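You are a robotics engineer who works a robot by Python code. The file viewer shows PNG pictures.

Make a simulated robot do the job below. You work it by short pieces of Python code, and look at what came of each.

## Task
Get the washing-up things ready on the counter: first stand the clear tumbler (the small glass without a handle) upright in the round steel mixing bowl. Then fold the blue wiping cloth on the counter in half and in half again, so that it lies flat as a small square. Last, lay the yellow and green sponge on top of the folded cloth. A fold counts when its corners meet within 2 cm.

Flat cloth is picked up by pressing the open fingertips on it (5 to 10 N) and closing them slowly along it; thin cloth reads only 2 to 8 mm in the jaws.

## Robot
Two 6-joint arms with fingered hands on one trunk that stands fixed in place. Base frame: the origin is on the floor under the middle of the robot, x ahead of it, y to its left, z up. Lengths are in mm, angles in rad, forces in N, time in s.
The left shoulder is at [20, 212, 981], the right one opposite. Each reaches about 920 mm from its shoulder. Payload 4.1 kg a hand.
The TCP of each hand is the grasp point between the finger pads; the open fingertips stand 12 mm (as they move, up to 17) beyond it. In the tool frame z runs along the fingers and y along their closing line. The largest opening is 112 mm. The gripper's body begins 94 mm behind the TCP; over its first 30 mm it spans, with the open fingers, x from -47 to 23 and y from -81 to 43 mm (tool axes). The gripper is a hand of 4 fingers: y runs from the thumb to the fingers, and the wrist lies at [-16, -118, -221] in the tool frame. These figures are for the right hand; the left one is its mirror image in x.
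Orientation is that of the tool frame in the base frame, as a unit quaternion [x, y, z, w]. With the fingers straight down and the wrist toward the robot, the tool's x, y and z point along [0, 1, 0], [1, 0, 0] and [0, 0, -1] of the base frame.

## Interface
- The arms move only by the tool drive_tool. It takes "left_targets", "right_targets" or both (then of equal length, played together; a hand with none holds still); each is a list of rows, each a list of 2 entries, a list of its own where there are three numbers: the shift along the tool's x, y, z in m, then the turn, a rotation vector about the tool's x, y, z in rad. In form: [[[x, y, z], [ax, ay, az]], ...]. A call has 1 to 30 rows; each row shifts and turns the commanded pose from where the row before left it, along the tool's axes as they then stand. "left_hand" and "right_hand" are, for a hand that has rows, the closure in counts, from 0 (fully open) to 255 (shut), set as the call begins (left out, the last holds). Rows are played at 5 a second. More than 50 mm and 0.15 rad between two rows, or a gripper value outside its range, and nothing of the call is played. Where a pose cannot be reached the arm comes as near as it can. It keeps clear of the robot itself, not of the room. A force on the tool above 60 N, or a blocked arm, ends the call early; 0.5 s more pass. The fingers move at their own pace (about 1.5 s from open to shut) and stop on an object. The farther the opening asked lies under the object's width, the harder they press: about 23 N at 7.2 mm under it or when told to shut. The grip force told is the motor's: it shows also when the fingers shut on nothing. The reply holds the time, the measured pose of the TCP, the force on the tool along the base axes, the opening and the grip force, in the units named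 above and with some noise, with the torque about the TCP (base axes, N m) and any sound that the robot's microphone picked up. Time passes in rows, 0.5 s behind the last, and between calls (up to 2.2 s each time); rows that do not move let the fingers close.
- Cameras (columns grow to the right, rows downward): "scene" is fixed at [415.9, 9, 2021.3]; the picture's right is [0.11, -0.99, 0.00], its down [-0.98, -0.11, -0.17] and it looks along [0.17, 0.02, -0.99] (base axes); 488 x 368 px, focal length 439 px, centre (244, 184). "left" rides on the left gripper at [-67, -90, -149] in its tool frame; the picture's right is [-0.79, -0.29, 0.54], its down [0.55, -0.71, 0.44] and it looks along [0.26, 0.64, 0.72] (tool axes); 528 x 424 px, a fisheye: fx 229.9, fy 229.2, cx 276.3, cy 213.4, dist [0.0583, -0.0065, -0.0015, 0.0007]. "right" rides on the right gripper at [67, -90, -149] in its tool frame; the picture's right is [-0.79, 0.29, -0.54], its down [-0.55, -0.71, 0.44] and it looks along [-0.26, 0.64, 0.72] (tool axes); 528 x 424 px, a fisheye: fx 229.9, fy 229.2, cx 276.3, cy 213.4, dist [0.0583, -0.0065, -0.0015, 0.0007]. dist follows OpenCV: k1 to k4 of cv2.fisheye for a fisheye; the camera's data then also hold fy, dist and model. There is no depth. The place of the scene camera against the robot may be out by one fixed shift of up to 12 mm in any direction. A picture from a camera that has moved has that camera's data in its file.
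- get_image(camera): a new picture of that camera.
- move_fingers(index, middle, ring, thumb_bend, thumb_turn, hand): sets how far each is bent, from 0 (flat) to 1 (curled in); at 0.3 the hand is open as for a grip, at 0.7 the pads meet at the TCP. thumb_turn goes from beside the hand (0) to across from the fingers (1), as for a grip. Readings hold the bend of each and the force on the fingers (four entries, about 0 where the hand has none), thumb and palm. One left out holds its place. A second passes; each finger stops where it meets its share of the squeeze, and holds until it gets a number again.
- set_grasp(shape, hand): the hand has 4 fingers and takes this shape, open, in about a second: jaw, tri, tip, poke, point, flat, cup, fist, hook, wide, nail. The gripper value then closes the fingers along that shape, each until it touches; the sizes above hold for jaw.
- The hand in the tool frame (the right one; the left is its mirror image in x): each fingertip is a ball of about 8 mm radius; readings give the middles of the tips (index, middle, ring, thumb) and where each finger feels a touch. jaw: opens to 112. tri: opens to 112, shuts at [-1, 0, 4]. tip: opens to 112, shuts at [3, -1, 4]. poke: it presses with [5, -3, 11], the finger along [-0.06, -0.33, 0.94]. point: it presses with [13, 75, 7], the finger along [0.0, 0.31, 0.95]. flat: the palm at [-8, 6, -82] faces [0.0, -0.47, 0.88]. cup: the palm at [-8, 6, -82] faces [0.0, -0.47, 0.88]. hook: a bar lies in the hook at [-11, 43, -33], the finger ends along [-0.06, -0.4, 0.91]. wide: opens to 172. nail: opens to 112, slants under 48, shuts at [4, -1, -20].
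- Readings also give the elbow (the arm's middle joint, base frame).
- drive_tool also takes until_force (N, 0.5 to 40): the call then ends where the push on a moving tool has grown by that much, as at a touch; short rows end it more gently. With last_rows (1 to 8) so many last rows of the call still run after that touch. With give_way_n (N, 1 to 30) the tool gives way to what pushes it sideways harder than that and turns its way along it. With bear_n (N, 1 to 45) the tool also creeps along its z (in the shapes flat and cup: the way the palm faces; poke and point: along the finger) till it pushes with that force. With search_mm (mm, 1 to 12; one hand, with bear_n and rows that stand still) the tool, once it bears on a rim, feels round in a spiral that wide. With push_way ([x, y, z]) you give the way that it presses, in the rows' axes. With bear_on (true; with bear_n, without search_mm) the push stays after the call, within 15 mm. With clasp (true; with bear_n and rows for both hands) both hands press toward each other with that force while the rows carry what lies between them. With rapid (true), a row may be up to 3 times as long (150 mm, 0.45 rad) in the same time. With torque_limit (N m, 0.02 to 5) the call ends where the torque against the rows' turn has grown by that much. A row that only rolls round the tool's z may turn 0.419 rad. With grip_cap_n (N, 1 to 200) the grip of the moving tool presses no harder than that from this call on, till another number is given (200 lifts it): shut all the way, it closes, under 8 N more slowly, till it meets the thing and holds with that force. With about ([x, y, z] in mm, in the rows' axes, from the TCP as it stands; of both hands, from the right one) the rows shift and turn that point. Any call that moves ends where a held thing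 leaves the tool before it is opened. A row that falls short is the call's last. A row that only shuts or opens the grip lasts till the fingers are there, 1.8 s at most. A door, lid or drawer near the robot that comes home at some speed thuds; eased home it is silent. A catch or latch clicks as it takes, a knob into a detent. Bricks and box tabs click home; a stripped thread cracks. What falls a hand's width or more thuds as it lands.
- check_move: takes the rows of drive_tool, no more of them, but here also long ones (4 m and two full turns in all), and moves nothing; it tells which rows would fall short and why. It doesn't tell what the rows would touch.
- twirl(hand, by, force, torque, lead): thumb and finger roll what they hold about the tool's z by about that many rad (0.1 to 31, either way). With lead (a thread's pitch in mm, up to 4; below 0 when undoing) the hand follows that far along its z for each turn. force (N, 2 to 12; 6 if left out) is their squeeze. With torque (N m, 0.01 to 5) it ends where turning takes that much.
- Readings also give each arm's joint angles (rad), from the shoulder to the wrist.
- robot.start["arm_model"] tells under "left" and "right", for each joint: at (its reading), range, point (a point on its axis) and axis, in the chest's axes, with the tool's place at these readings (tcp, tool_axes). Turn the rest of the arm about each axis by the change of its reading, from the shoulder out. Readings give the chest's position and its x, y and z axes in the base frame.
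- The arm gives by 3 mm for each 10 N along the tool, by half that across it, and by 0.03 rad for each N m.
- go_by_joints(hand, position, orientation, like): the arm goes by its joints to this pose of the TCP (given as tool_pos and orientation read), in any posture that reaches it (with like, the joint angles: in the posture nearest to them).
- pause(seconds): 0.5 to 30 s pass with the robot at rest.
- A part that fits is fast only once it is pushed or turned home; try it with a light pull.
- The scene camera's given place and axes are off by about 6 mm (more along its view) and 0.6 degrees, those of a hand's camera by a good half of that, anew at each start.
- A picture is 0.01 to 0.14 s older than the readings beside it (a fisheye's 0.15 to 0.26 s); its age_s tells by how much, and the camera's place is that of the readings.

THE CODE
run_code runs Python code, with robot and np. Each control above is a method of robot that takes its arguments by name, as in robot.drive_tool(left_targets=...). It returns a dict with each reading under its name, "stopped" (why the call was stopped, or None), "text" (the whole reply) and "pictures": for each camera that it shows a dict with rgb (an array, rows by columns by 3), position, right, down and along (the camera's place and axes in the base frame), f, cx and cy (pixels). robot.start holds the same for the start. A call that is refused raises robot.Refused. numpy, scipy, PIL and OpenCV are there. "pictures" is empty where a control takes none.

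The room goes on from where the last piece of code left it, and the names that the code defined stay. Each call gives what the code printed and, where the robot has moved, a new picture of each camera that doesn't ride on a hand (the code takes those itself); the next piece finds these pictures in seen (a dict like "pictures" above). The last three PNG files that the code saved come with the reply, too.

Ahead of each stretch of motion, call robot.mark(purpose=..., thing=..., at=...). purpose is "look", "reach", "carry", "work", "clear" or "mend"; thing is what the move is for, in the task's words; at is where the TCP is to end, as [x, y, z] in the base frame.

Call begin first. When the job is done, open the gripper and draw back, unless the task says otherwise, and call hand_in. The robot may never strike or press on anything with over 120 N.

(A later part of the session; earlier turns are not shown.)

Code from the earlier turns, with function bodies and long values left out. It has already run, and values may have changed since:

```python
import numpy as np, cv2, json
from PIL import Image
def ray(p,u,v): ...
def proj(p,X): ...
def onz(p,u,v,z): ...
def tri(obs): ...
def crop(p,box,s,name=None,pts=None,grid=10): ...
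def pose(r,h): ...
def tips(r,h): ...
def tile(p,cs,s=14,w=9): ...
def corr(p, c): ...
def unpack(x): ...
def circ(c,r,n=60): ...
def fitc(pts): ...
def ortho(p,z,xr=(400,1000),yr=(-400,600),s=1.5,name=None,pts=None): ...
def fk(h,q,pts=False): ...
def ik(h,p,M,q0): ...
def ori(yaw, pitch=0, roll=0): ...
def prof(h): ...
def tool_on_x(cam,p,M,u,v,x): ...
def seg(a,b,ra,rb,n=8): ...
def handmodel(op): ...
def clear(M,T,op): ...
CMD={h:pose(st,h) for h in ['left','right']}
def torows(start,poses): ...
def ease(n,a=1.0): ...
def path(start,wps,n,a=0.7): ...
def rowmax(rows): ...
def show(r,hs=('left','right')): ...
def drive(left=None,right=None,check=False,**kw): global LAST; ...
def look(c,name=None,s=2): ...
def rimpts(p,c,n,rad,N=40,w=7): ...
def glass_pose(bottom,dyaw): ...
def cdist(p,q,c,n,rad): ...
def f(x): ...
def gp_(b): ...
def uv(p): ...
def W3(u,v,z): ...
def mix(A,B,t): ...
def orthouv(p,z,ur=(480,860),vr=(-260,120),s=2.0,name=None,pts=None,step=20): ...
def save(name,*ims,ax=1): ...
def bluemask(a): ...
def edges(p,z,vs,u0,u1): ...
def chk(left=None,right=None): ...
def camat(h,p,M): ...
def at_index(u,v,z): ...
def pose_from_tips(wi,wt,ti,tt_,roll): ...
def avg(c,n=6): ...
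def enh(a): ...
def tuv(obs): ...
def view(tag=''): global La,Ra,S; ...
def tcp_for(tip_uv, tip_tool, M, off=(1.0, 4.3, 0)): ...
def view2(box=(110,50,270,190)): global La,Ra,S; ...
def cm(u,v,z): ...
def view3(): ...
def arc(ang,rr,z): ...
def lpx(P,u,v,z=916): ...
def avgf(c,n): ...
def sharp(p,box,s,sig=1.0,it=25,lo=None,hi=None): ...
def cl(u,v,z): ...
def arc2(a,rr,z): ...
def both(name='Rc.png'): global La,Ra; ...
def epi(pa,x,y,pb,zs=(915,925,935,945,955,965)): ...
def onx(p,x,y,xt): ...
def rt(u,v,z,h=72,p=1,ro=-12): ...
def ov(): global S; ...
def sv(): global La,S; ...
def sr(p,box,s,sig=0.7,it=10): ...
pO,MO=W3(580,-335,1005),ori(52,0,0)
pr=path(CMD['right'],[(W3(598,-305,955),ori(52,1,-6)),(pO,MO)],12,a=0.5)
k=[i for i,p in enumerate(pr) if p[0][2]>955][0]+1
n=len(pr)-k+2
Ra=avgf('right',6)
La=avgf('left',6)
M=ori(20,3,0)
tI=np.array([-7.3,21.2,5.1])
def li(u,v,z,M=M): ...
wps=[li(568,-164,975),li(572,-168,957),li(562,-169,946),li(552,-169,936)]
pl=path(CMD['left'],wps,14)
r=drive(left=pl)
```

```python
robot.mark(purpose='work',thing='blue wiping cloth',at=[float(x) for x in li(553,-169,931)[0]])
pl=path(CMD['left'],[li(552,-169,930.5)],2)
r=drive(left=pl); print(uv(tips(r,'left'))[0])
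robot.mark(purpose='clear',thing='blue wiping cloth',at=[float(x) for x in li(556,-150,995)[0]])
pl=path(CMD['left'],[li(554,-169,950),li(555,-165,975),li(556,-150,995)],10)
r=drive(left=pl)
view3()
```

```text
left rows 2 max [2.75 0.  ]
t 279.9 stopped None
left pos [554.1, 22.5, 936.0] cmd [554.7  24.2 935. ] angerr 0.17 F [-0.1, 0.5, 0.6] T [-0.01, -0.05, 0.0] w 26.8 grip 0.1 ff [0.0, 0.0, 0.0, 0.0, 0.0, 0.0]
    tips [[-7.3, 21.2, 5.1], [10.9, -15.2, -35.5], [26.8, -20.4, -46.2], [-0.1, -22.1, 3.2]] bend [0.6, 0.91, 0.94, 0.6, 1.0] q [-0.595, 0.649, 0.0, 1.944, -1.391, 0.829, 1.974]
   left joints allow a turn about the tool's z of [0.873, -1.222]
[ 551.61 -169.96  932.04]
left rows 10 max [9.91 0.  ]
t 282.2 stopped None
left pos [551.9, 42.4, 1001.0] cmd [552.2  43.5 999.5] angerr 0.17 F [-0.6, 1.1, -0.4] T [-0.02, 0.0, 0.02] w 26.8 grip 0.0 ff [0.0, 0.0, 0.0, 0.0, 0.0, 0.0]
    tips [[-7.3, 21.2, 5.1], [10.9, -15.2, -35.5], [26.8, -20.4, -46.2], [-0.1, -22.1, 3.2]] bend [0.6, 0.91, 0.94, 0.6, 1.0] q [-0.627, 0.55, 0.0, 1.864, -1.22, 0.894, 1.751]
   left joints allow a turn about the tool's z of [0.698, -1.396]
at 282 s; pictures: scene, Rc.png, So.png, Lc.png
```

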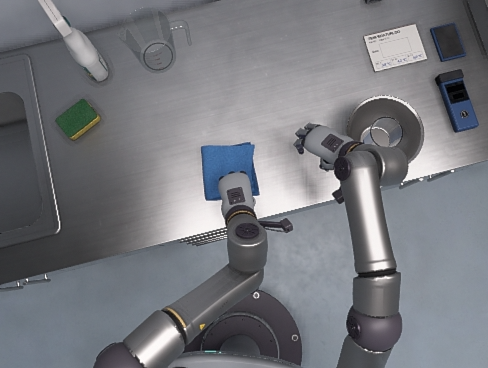

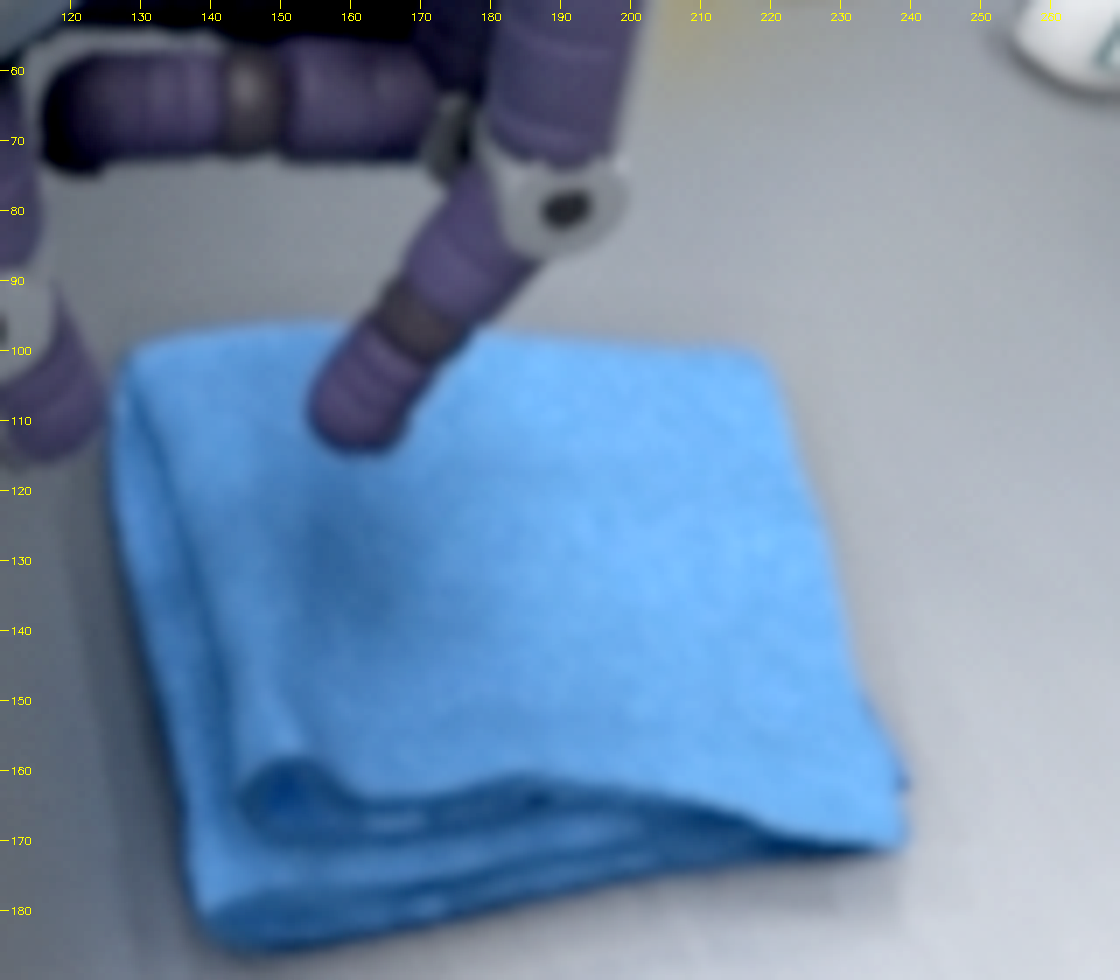

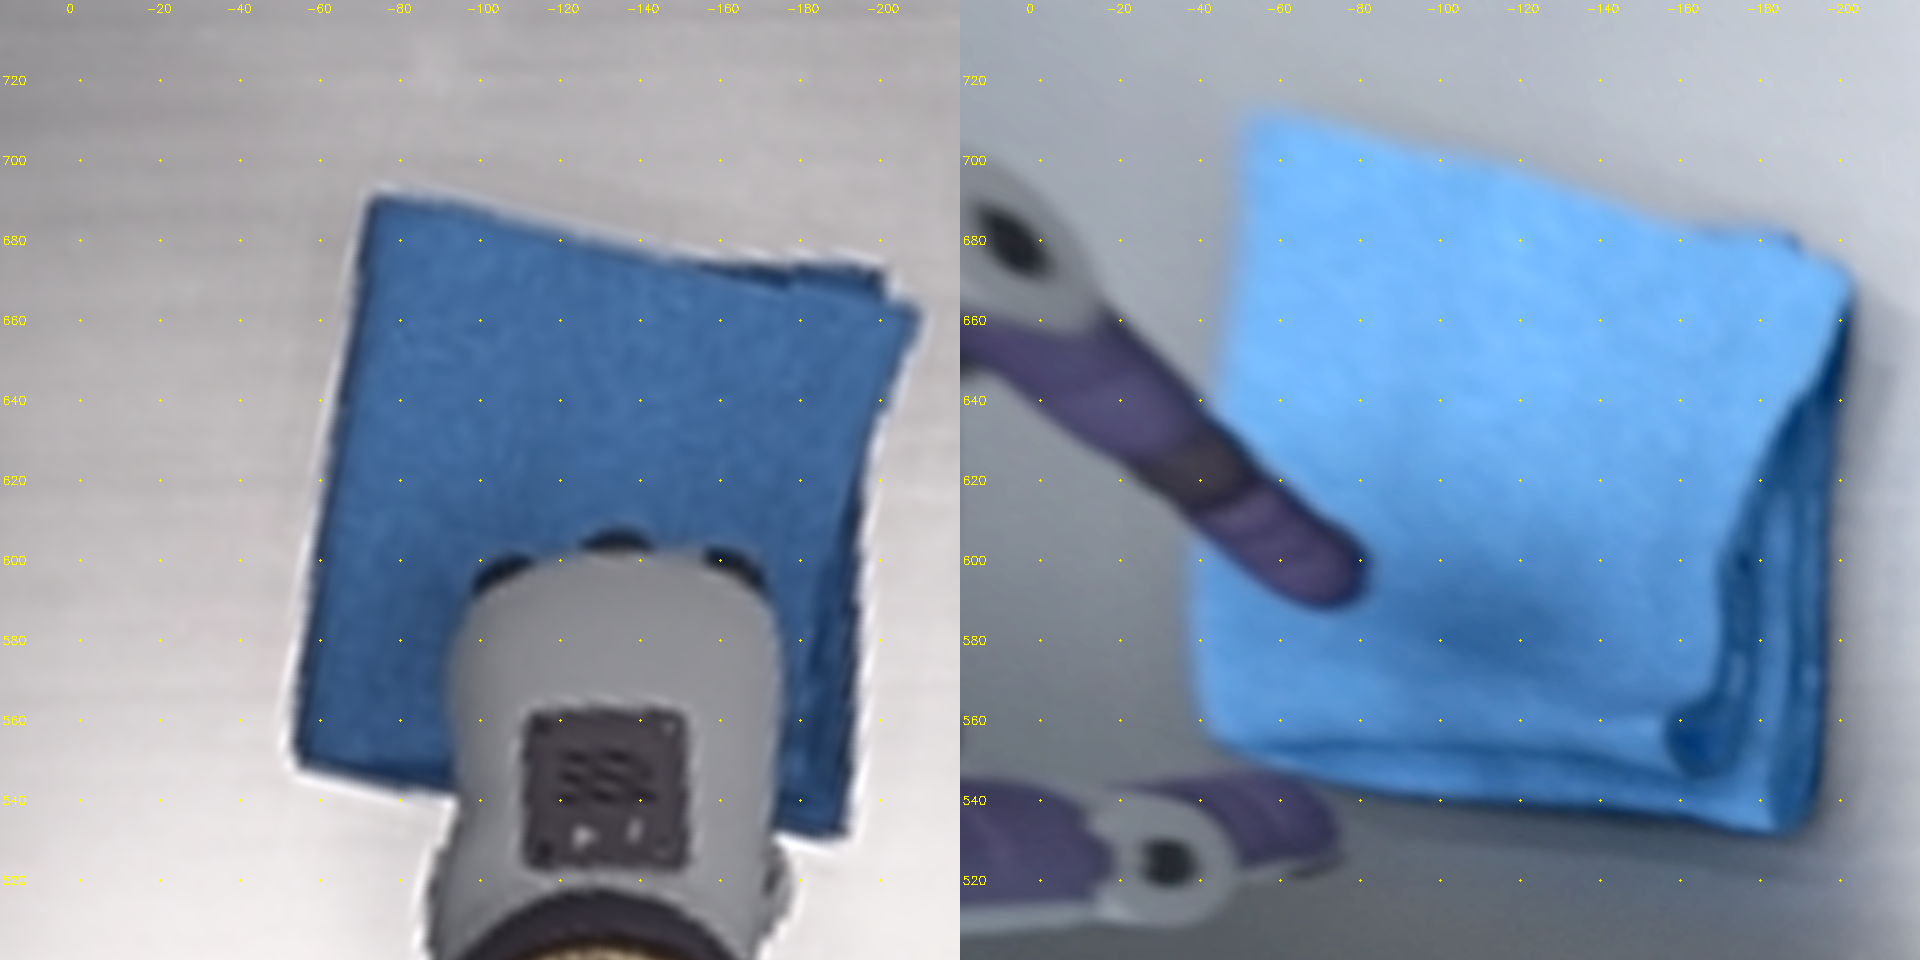

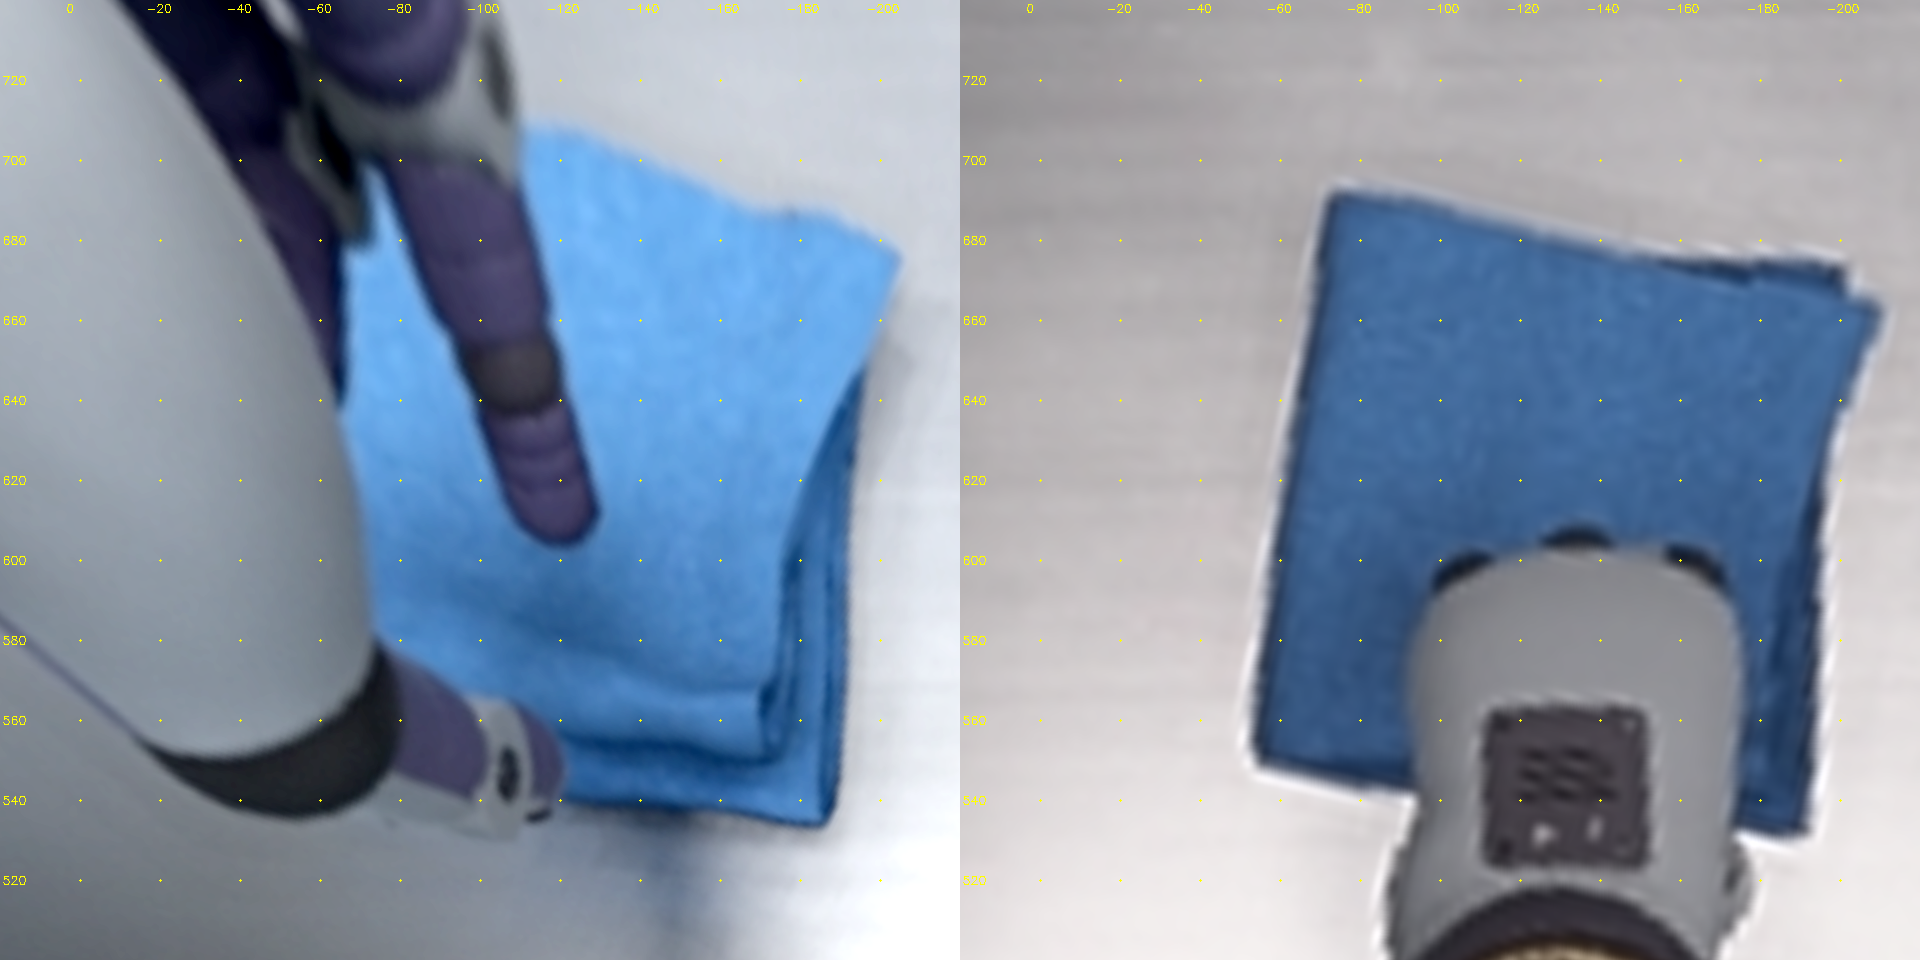

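```python
Ra=avgf('right',12); La=avgf('left',12); S=avgf('scene',30)
print('top',tuv([(Ra,152,157.8),lpx(La,567,-169.5)]),'nose',tuv([(Ra,144,165),lpx(La,551,-172)]),'lnose',tuv([(Ra,138,181),lpx(La,533.5,-186)]))
print('D',tuv([(Ra,239.5,171),lpx(La,675,-205),(S,*proj(S,W3(662.5,-210.5,920)))]))
print('F',tuv([(Ra,218,100.5),(S,*proj(S,W3(691,-74,920)))]))
print('hump',tuv([lpx(La,707.5,-122),(S,*proj(S,W3(681,-130,920)))]),tuv([lpx(La,700,-143),(S,*proj(S,W3(675,-148,920)))]))
a=crop(S,(228,132,260,164),28); b=sr(S,(228,132,260,164),28,0.6,4)
save('So.png',a,np.clip(b.astype(float)*1.5,0,255).astype(np.uint8))
q=proj(La,W3(650,-190,925)); x0,y0=int(q[0])-35,int(q[1])-35
save('Rc.png',sharp(Ra,(185,125,255,195),13,1.0,hi=185),sharp(La,(x0,y0,x0+70,y0+70),13,0.8,hi=185))
Image.fromarray(enh(crop(Ra,(120,135,200,195),14))).save('Lc.png')
```

```text
top (array([ 549.2, -175.4,  944.1]), [array([ 1.3, -1.1]), array([1.4, 1.3])]) nose (array([ 540.8, -175.6,  933.5]), [array([ 1. , -0.9]), array([1.1, 1. ])]) lnose (array([ 530.6, -186.8,  920.9]), [array([ 0.6, -0.5]), array([0.6, 0.6])])
D (array([ 661.1, -208.3,  928. ]), [array([-0.2, -1.1]), array([ 2.2, -0.6]), array([-0.6, -0.1])])
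F (array([688.1, -75.4, 935.4]), [array([-0.9, -0.2]), array([ 0.2, -0.5])])
hump (array([ 675.8, -131.1,  942.4]), [array([-0.6,  0.8]), array([ 0.4, -0.3])]) (array([ 670.2, -149.1,  941.5]), [array([-0.8,  1. ]), array([ 0.6, -0.4])])
at 282 s; pictures: So.png, Rc.png, Lc.png
```

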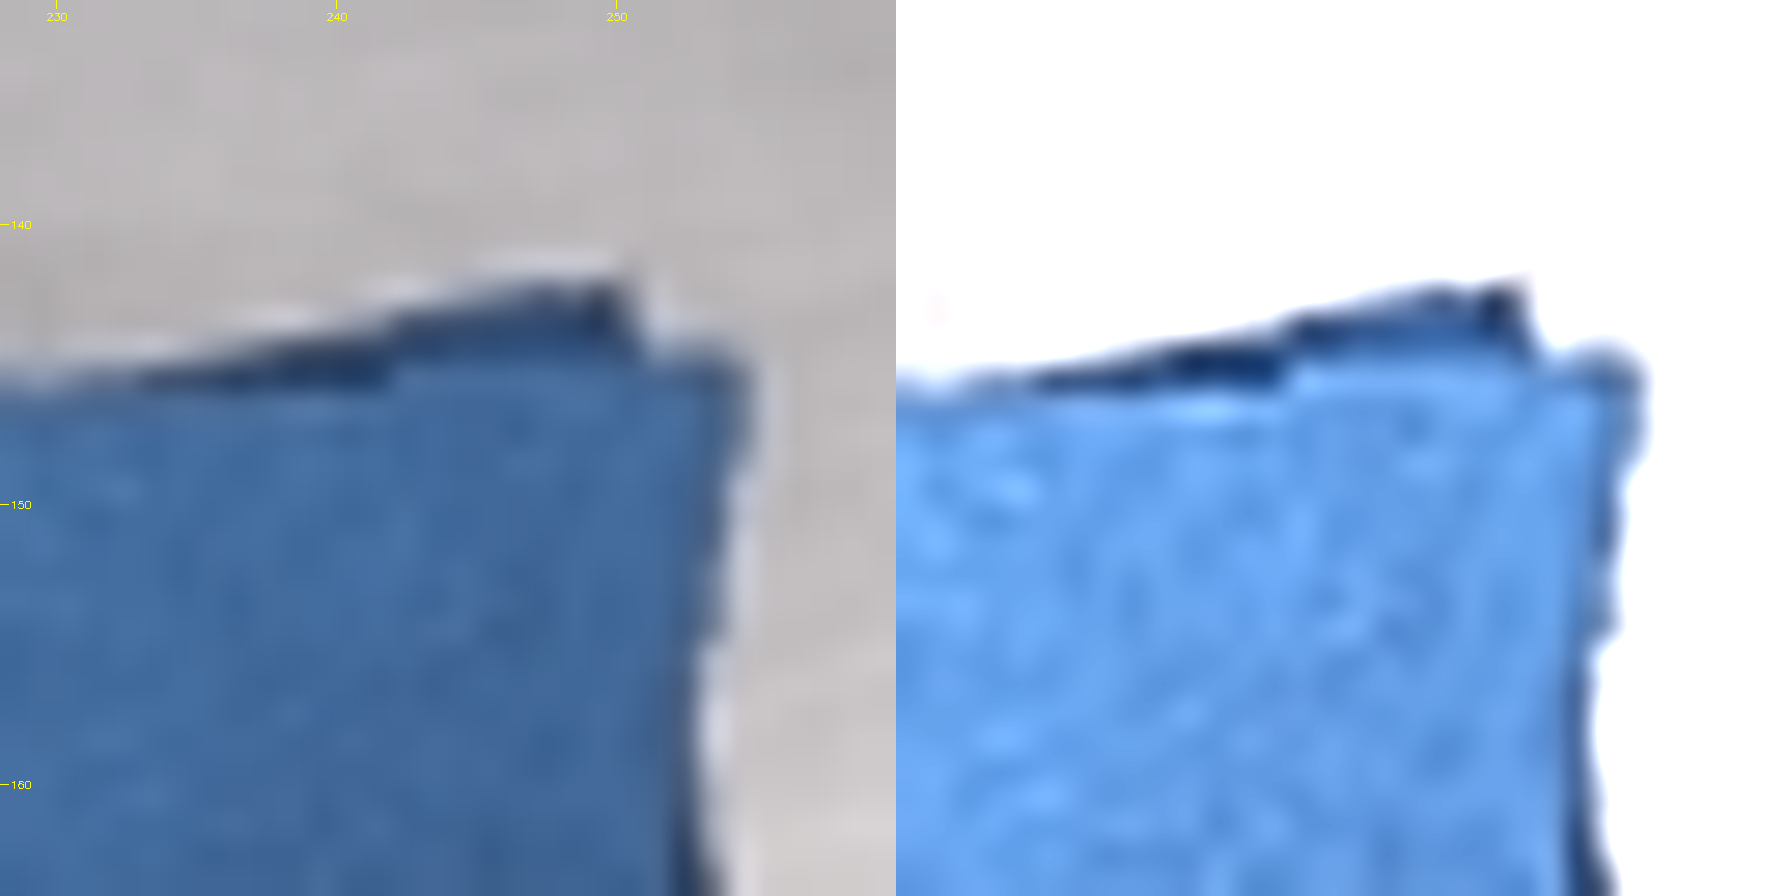

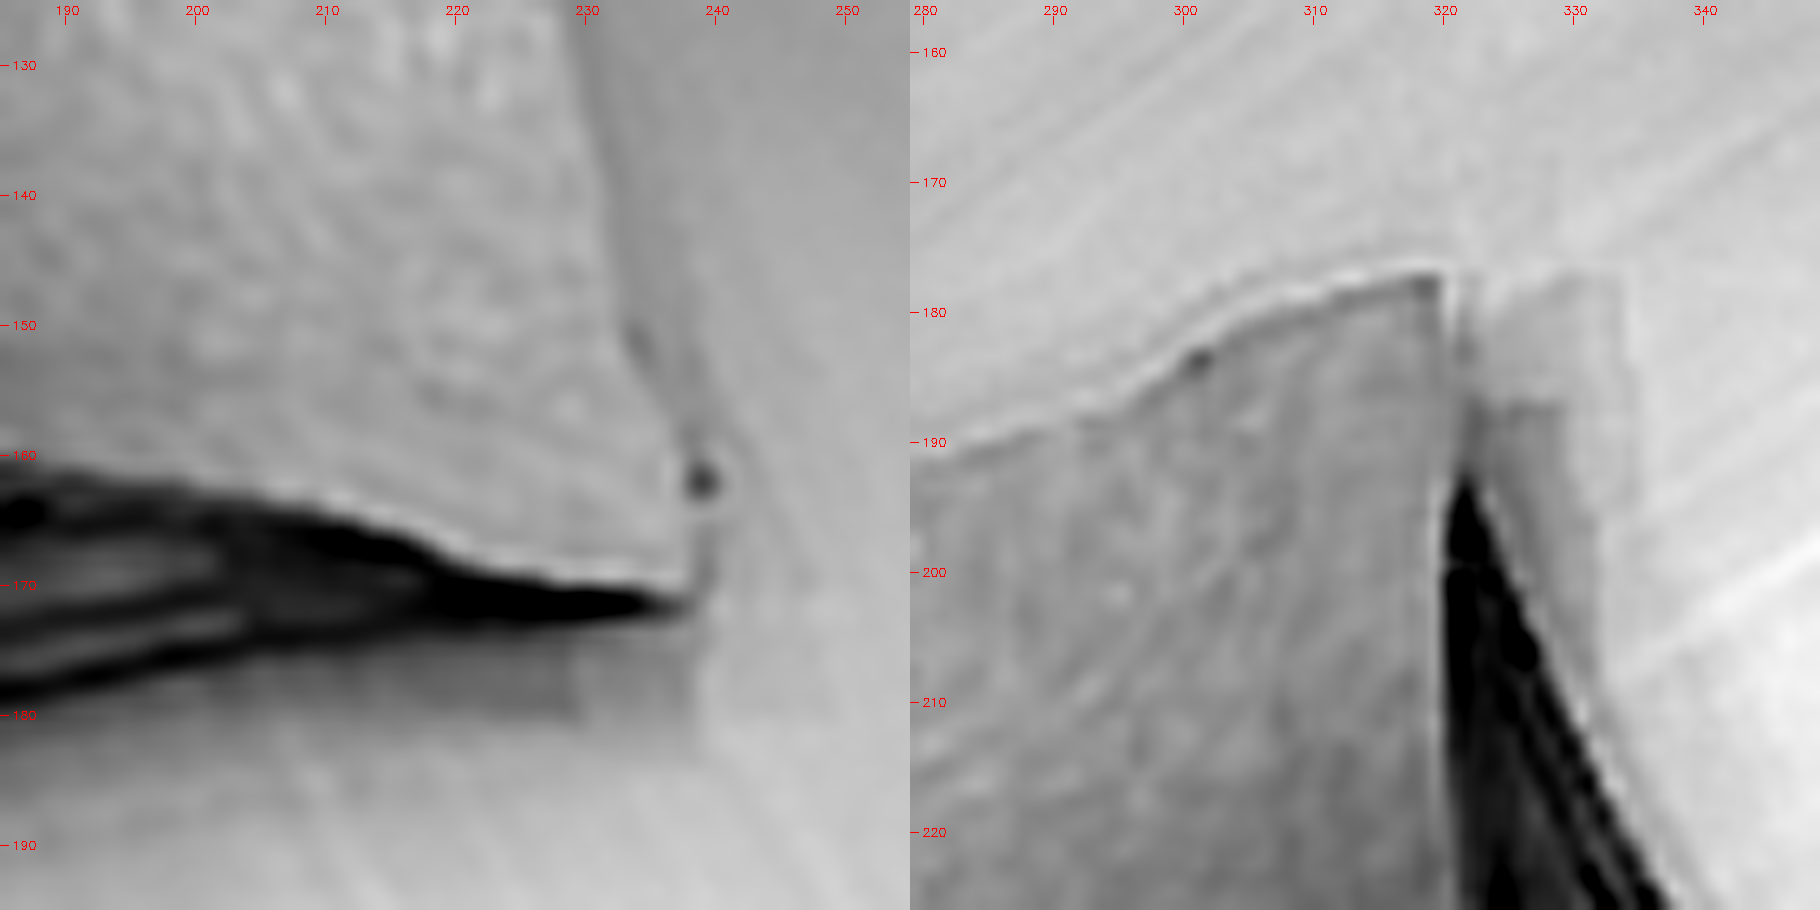

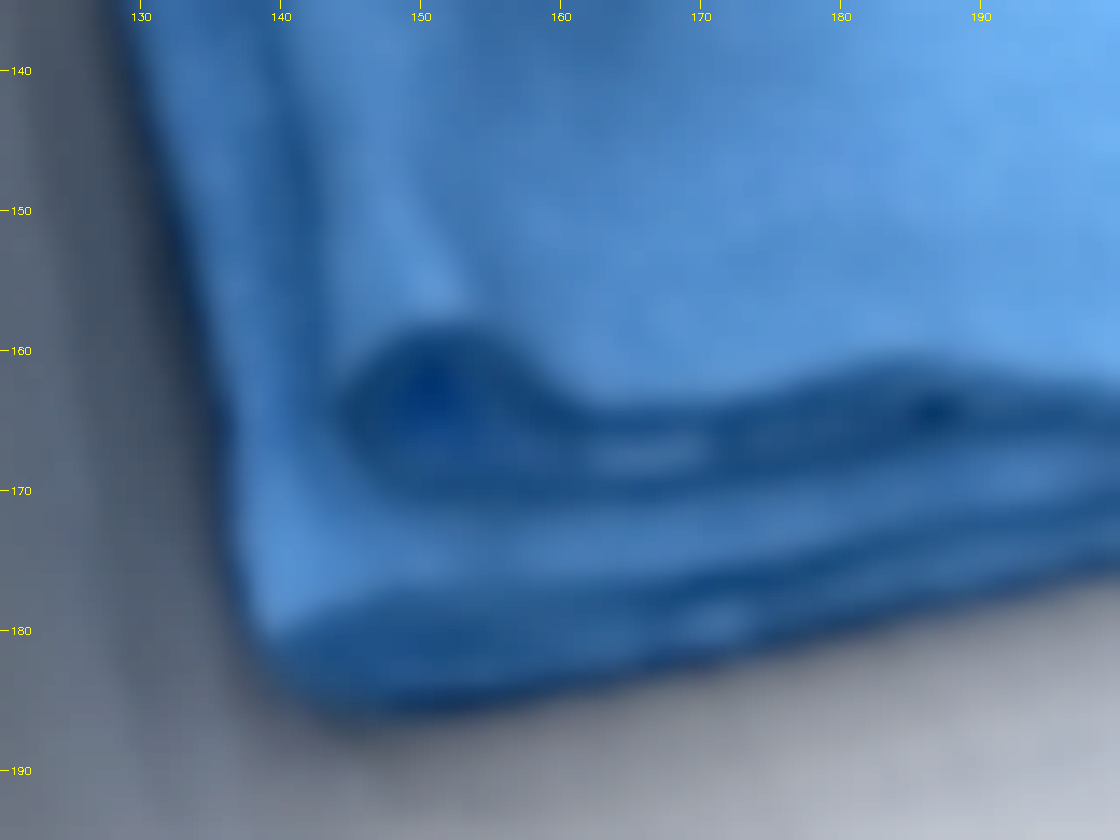

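```python
Mn=ori(14,-12,12)
wps=[li(600,-195,985,ori(17,-5,7)),li(640,-218,955,Mn),li(648,-220,934,Mn),li(650,-215,928.5,Mn),li(656,-203,928.5,Mn)]
pl=path(CMD['left'],wps[:3],11)+path(wps[2],wps[3:],7)
c=drive(left=pl,check=True)
if 'every row' in c['text']:
    robot.mark(purpose='mend',thing='blue wiping cloth',at=[float(x) for x in wps[-1][0]])
    r=drive(left=pl); print(uv(tips(r,'left')))
    view3()
```

```text
left rows 18 max [18.12  0.05]
every row is in reach
left fingertips at the last pose, as now bent (base frame): [[686.0, 26.0, 930.0], [652.0, 45.0, 972.0], [644.0, 61.0, 980.0], [643.0, 23.0, 939.0]]
left rows 18 max [18.12  0.05]
t 286.1 stopped None
left pos [663.8, 30.7, 938.9] cmd [665.4  30.3 936.8] angerr 0.23 F [-1.4, 0.0, -0.3] T [-0.05, 0.0, 0.01] w 26.8 grip 0.1 ff [0.1, 0.0, 0.0, 0.0, 0.0, 0.1]
    tips [[-7.3, 21.2, 5.1], [10.9, -15.2, -35.5], [26.8, -20.4, -46.2], [-0.1, -22.1, 3.2]] bend [0.6, 0.91, 0.94, 0.6, 1.0] q [-0.424, 0.887, 0.0, 1.199, -0.611, 0.805, 1.045]
   left joints allow a turn about the tool's z of [1.396, -0.524]
[[ 655.43 -201.66  931.11]
 [ 629.98 -172.76  973.79]
 [ 628.14 -154.71  981.87]
 [ 614.08 -190.11  940.44]]
at 286 s; pictures: scene, Rc.png, So.png, Lc.png
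```

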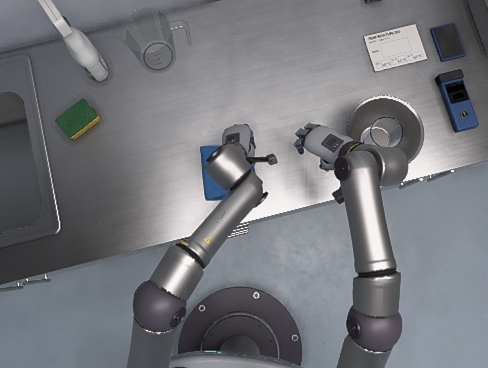

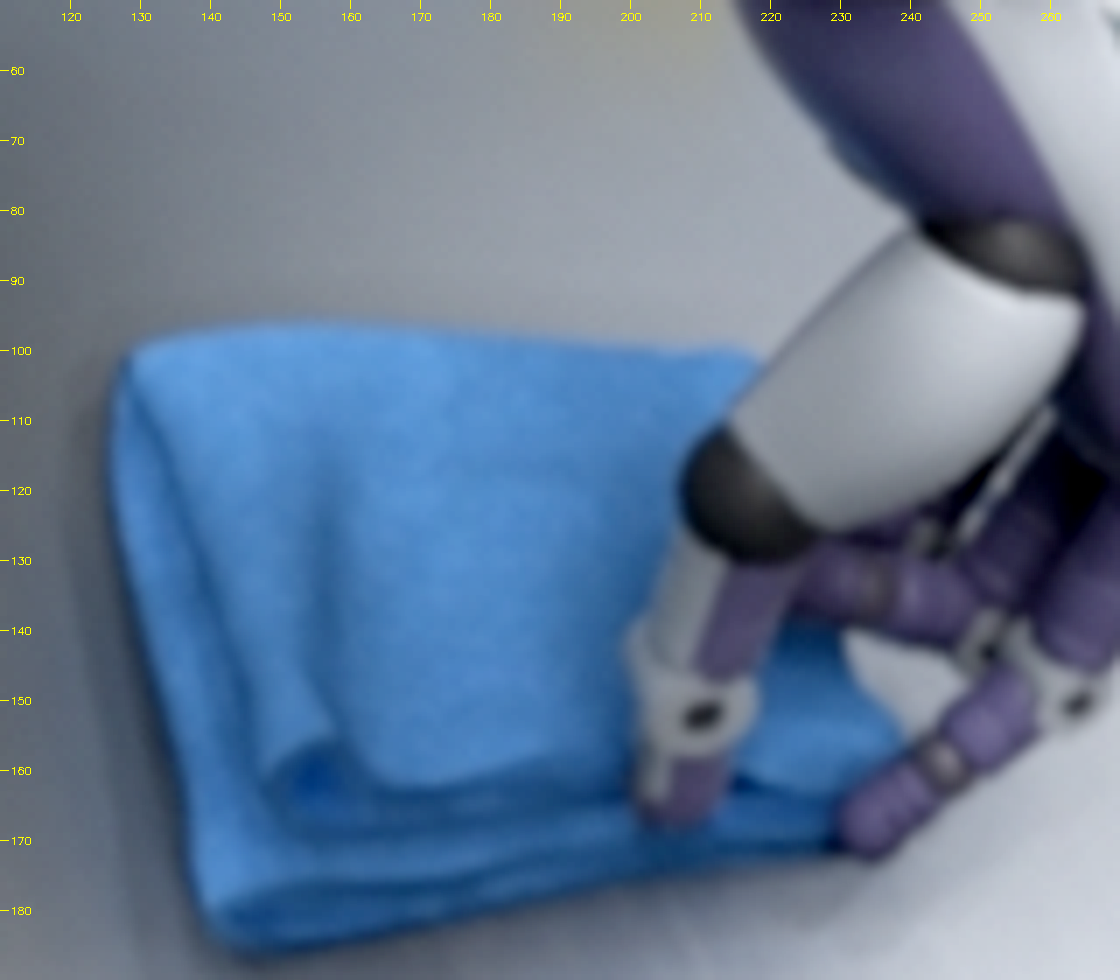

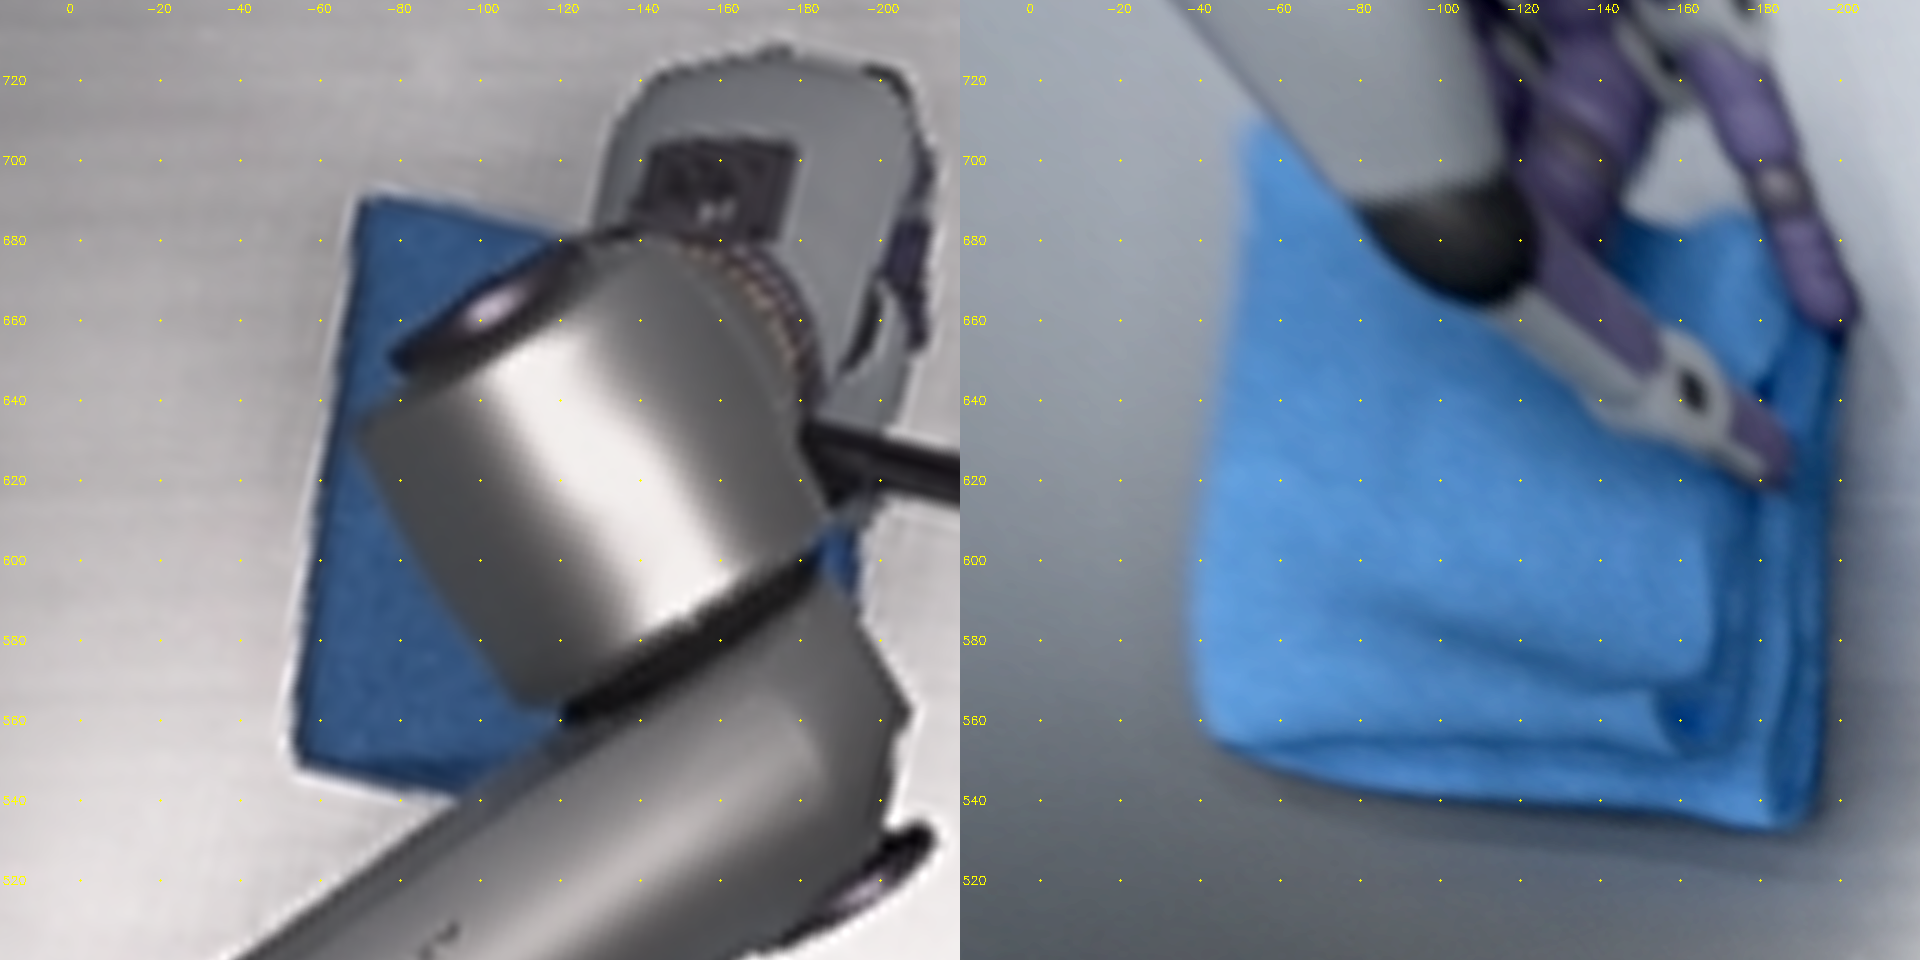

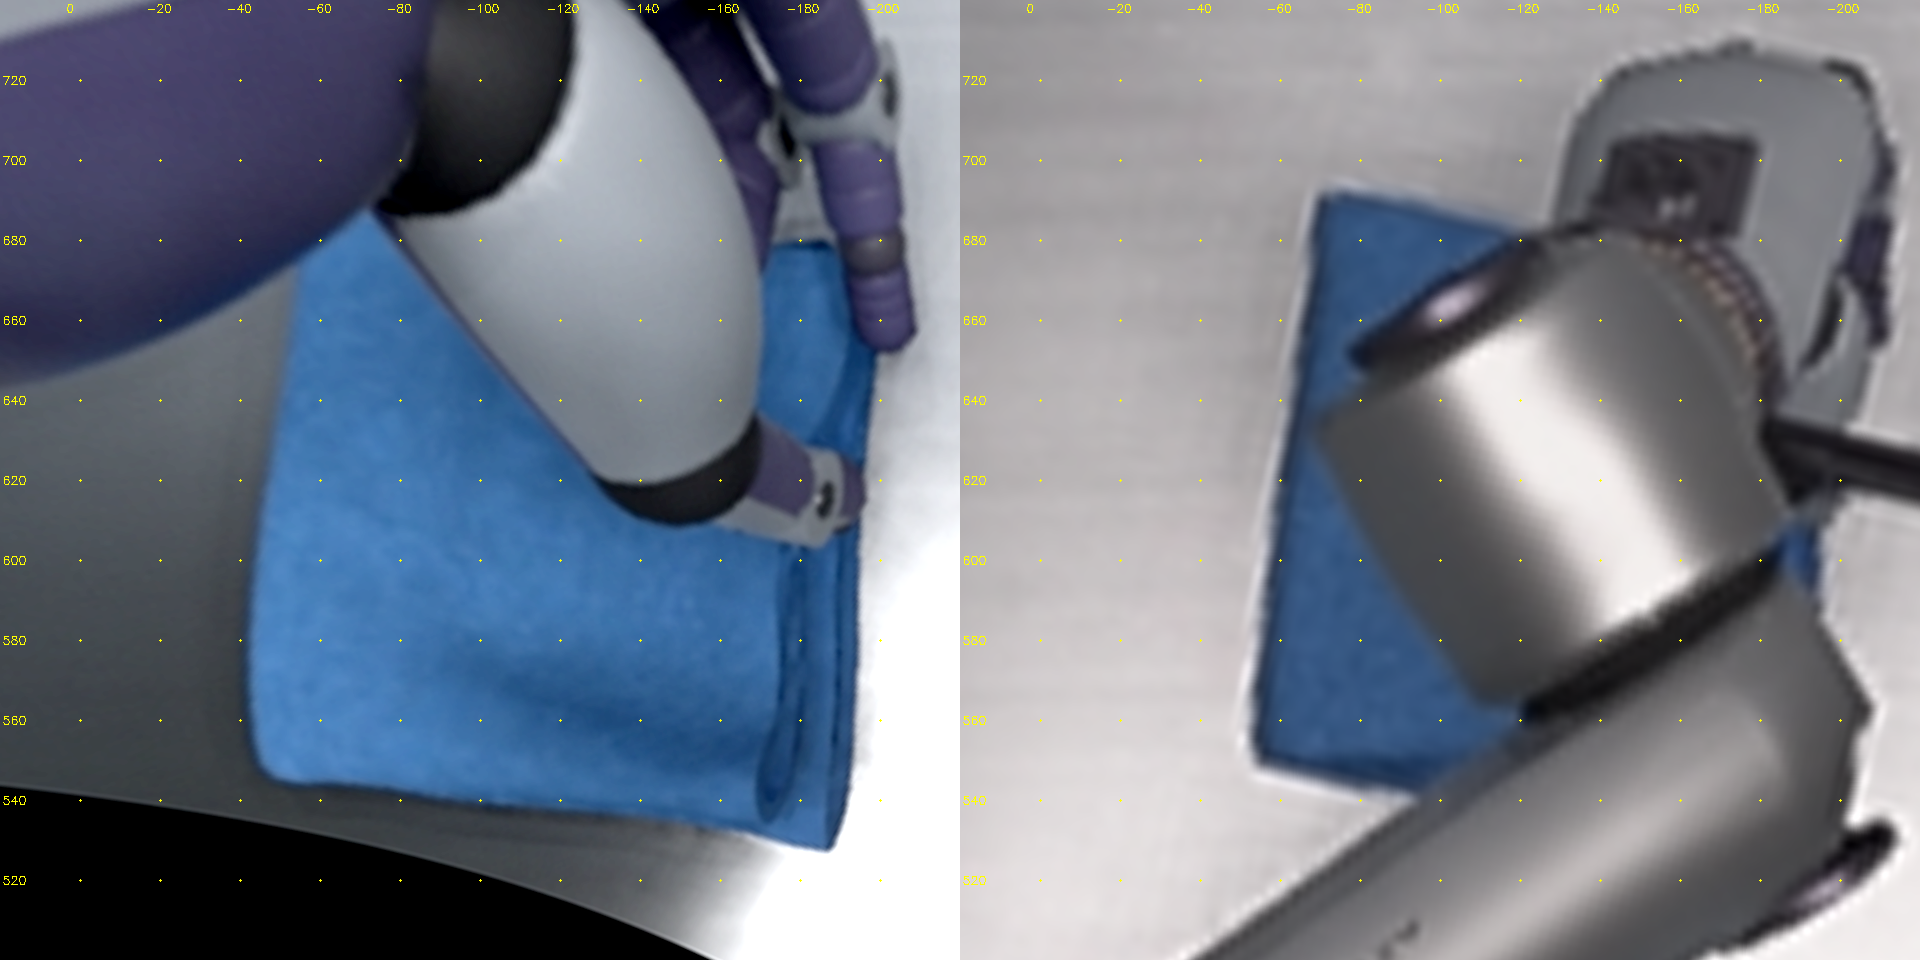

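```python
wps=[li(653,-210,930,Mn),li(650,-212,948,Mn),li(635,-185,985,ori(16,-8,8)),li(615,-120,1010,ori(20,-2,2))]
robot.mark(purpose='clear',thing='blue wiping cloth',at=[float(x) for x in wps[-1][0]])
pl=path(CMD['left'],wps[:1],2)+path(wps[0],wps[1:],9)
r=drive(left=pl)
view3()
```

```text
left rows 11 max [21.39  0.05]
t 288.7 stopped None
left pos [598.2, 91.5, 1016.2] cmd [ 598.2   91.7 1016.1] angerr 0.21 F [0.8, -1.3, 1.2] T [0.0, 0.04, 0.02] w 26.8 grip 0.1 ff [0.0, 0.0, 0.0, 0.0, 0.1, 0.0]
    tips [[-7.3, 21.2, 5.1], [10.9, -15.2, -35.5], [26.8, -20.4, -46.2], [-0.1, -22.1, 3.2]] bend [0.6, 0.91, 0.94, 0.6, 1.0] q [-0.501, 0.576, 0.0, 1.623, -1.0, 0.881, 1.398]
   left joints allow a turn about the tool's z of [1.92, -1.222]
at 289 s; pictures: scene, Rc.png, So.png, Lc.png
```

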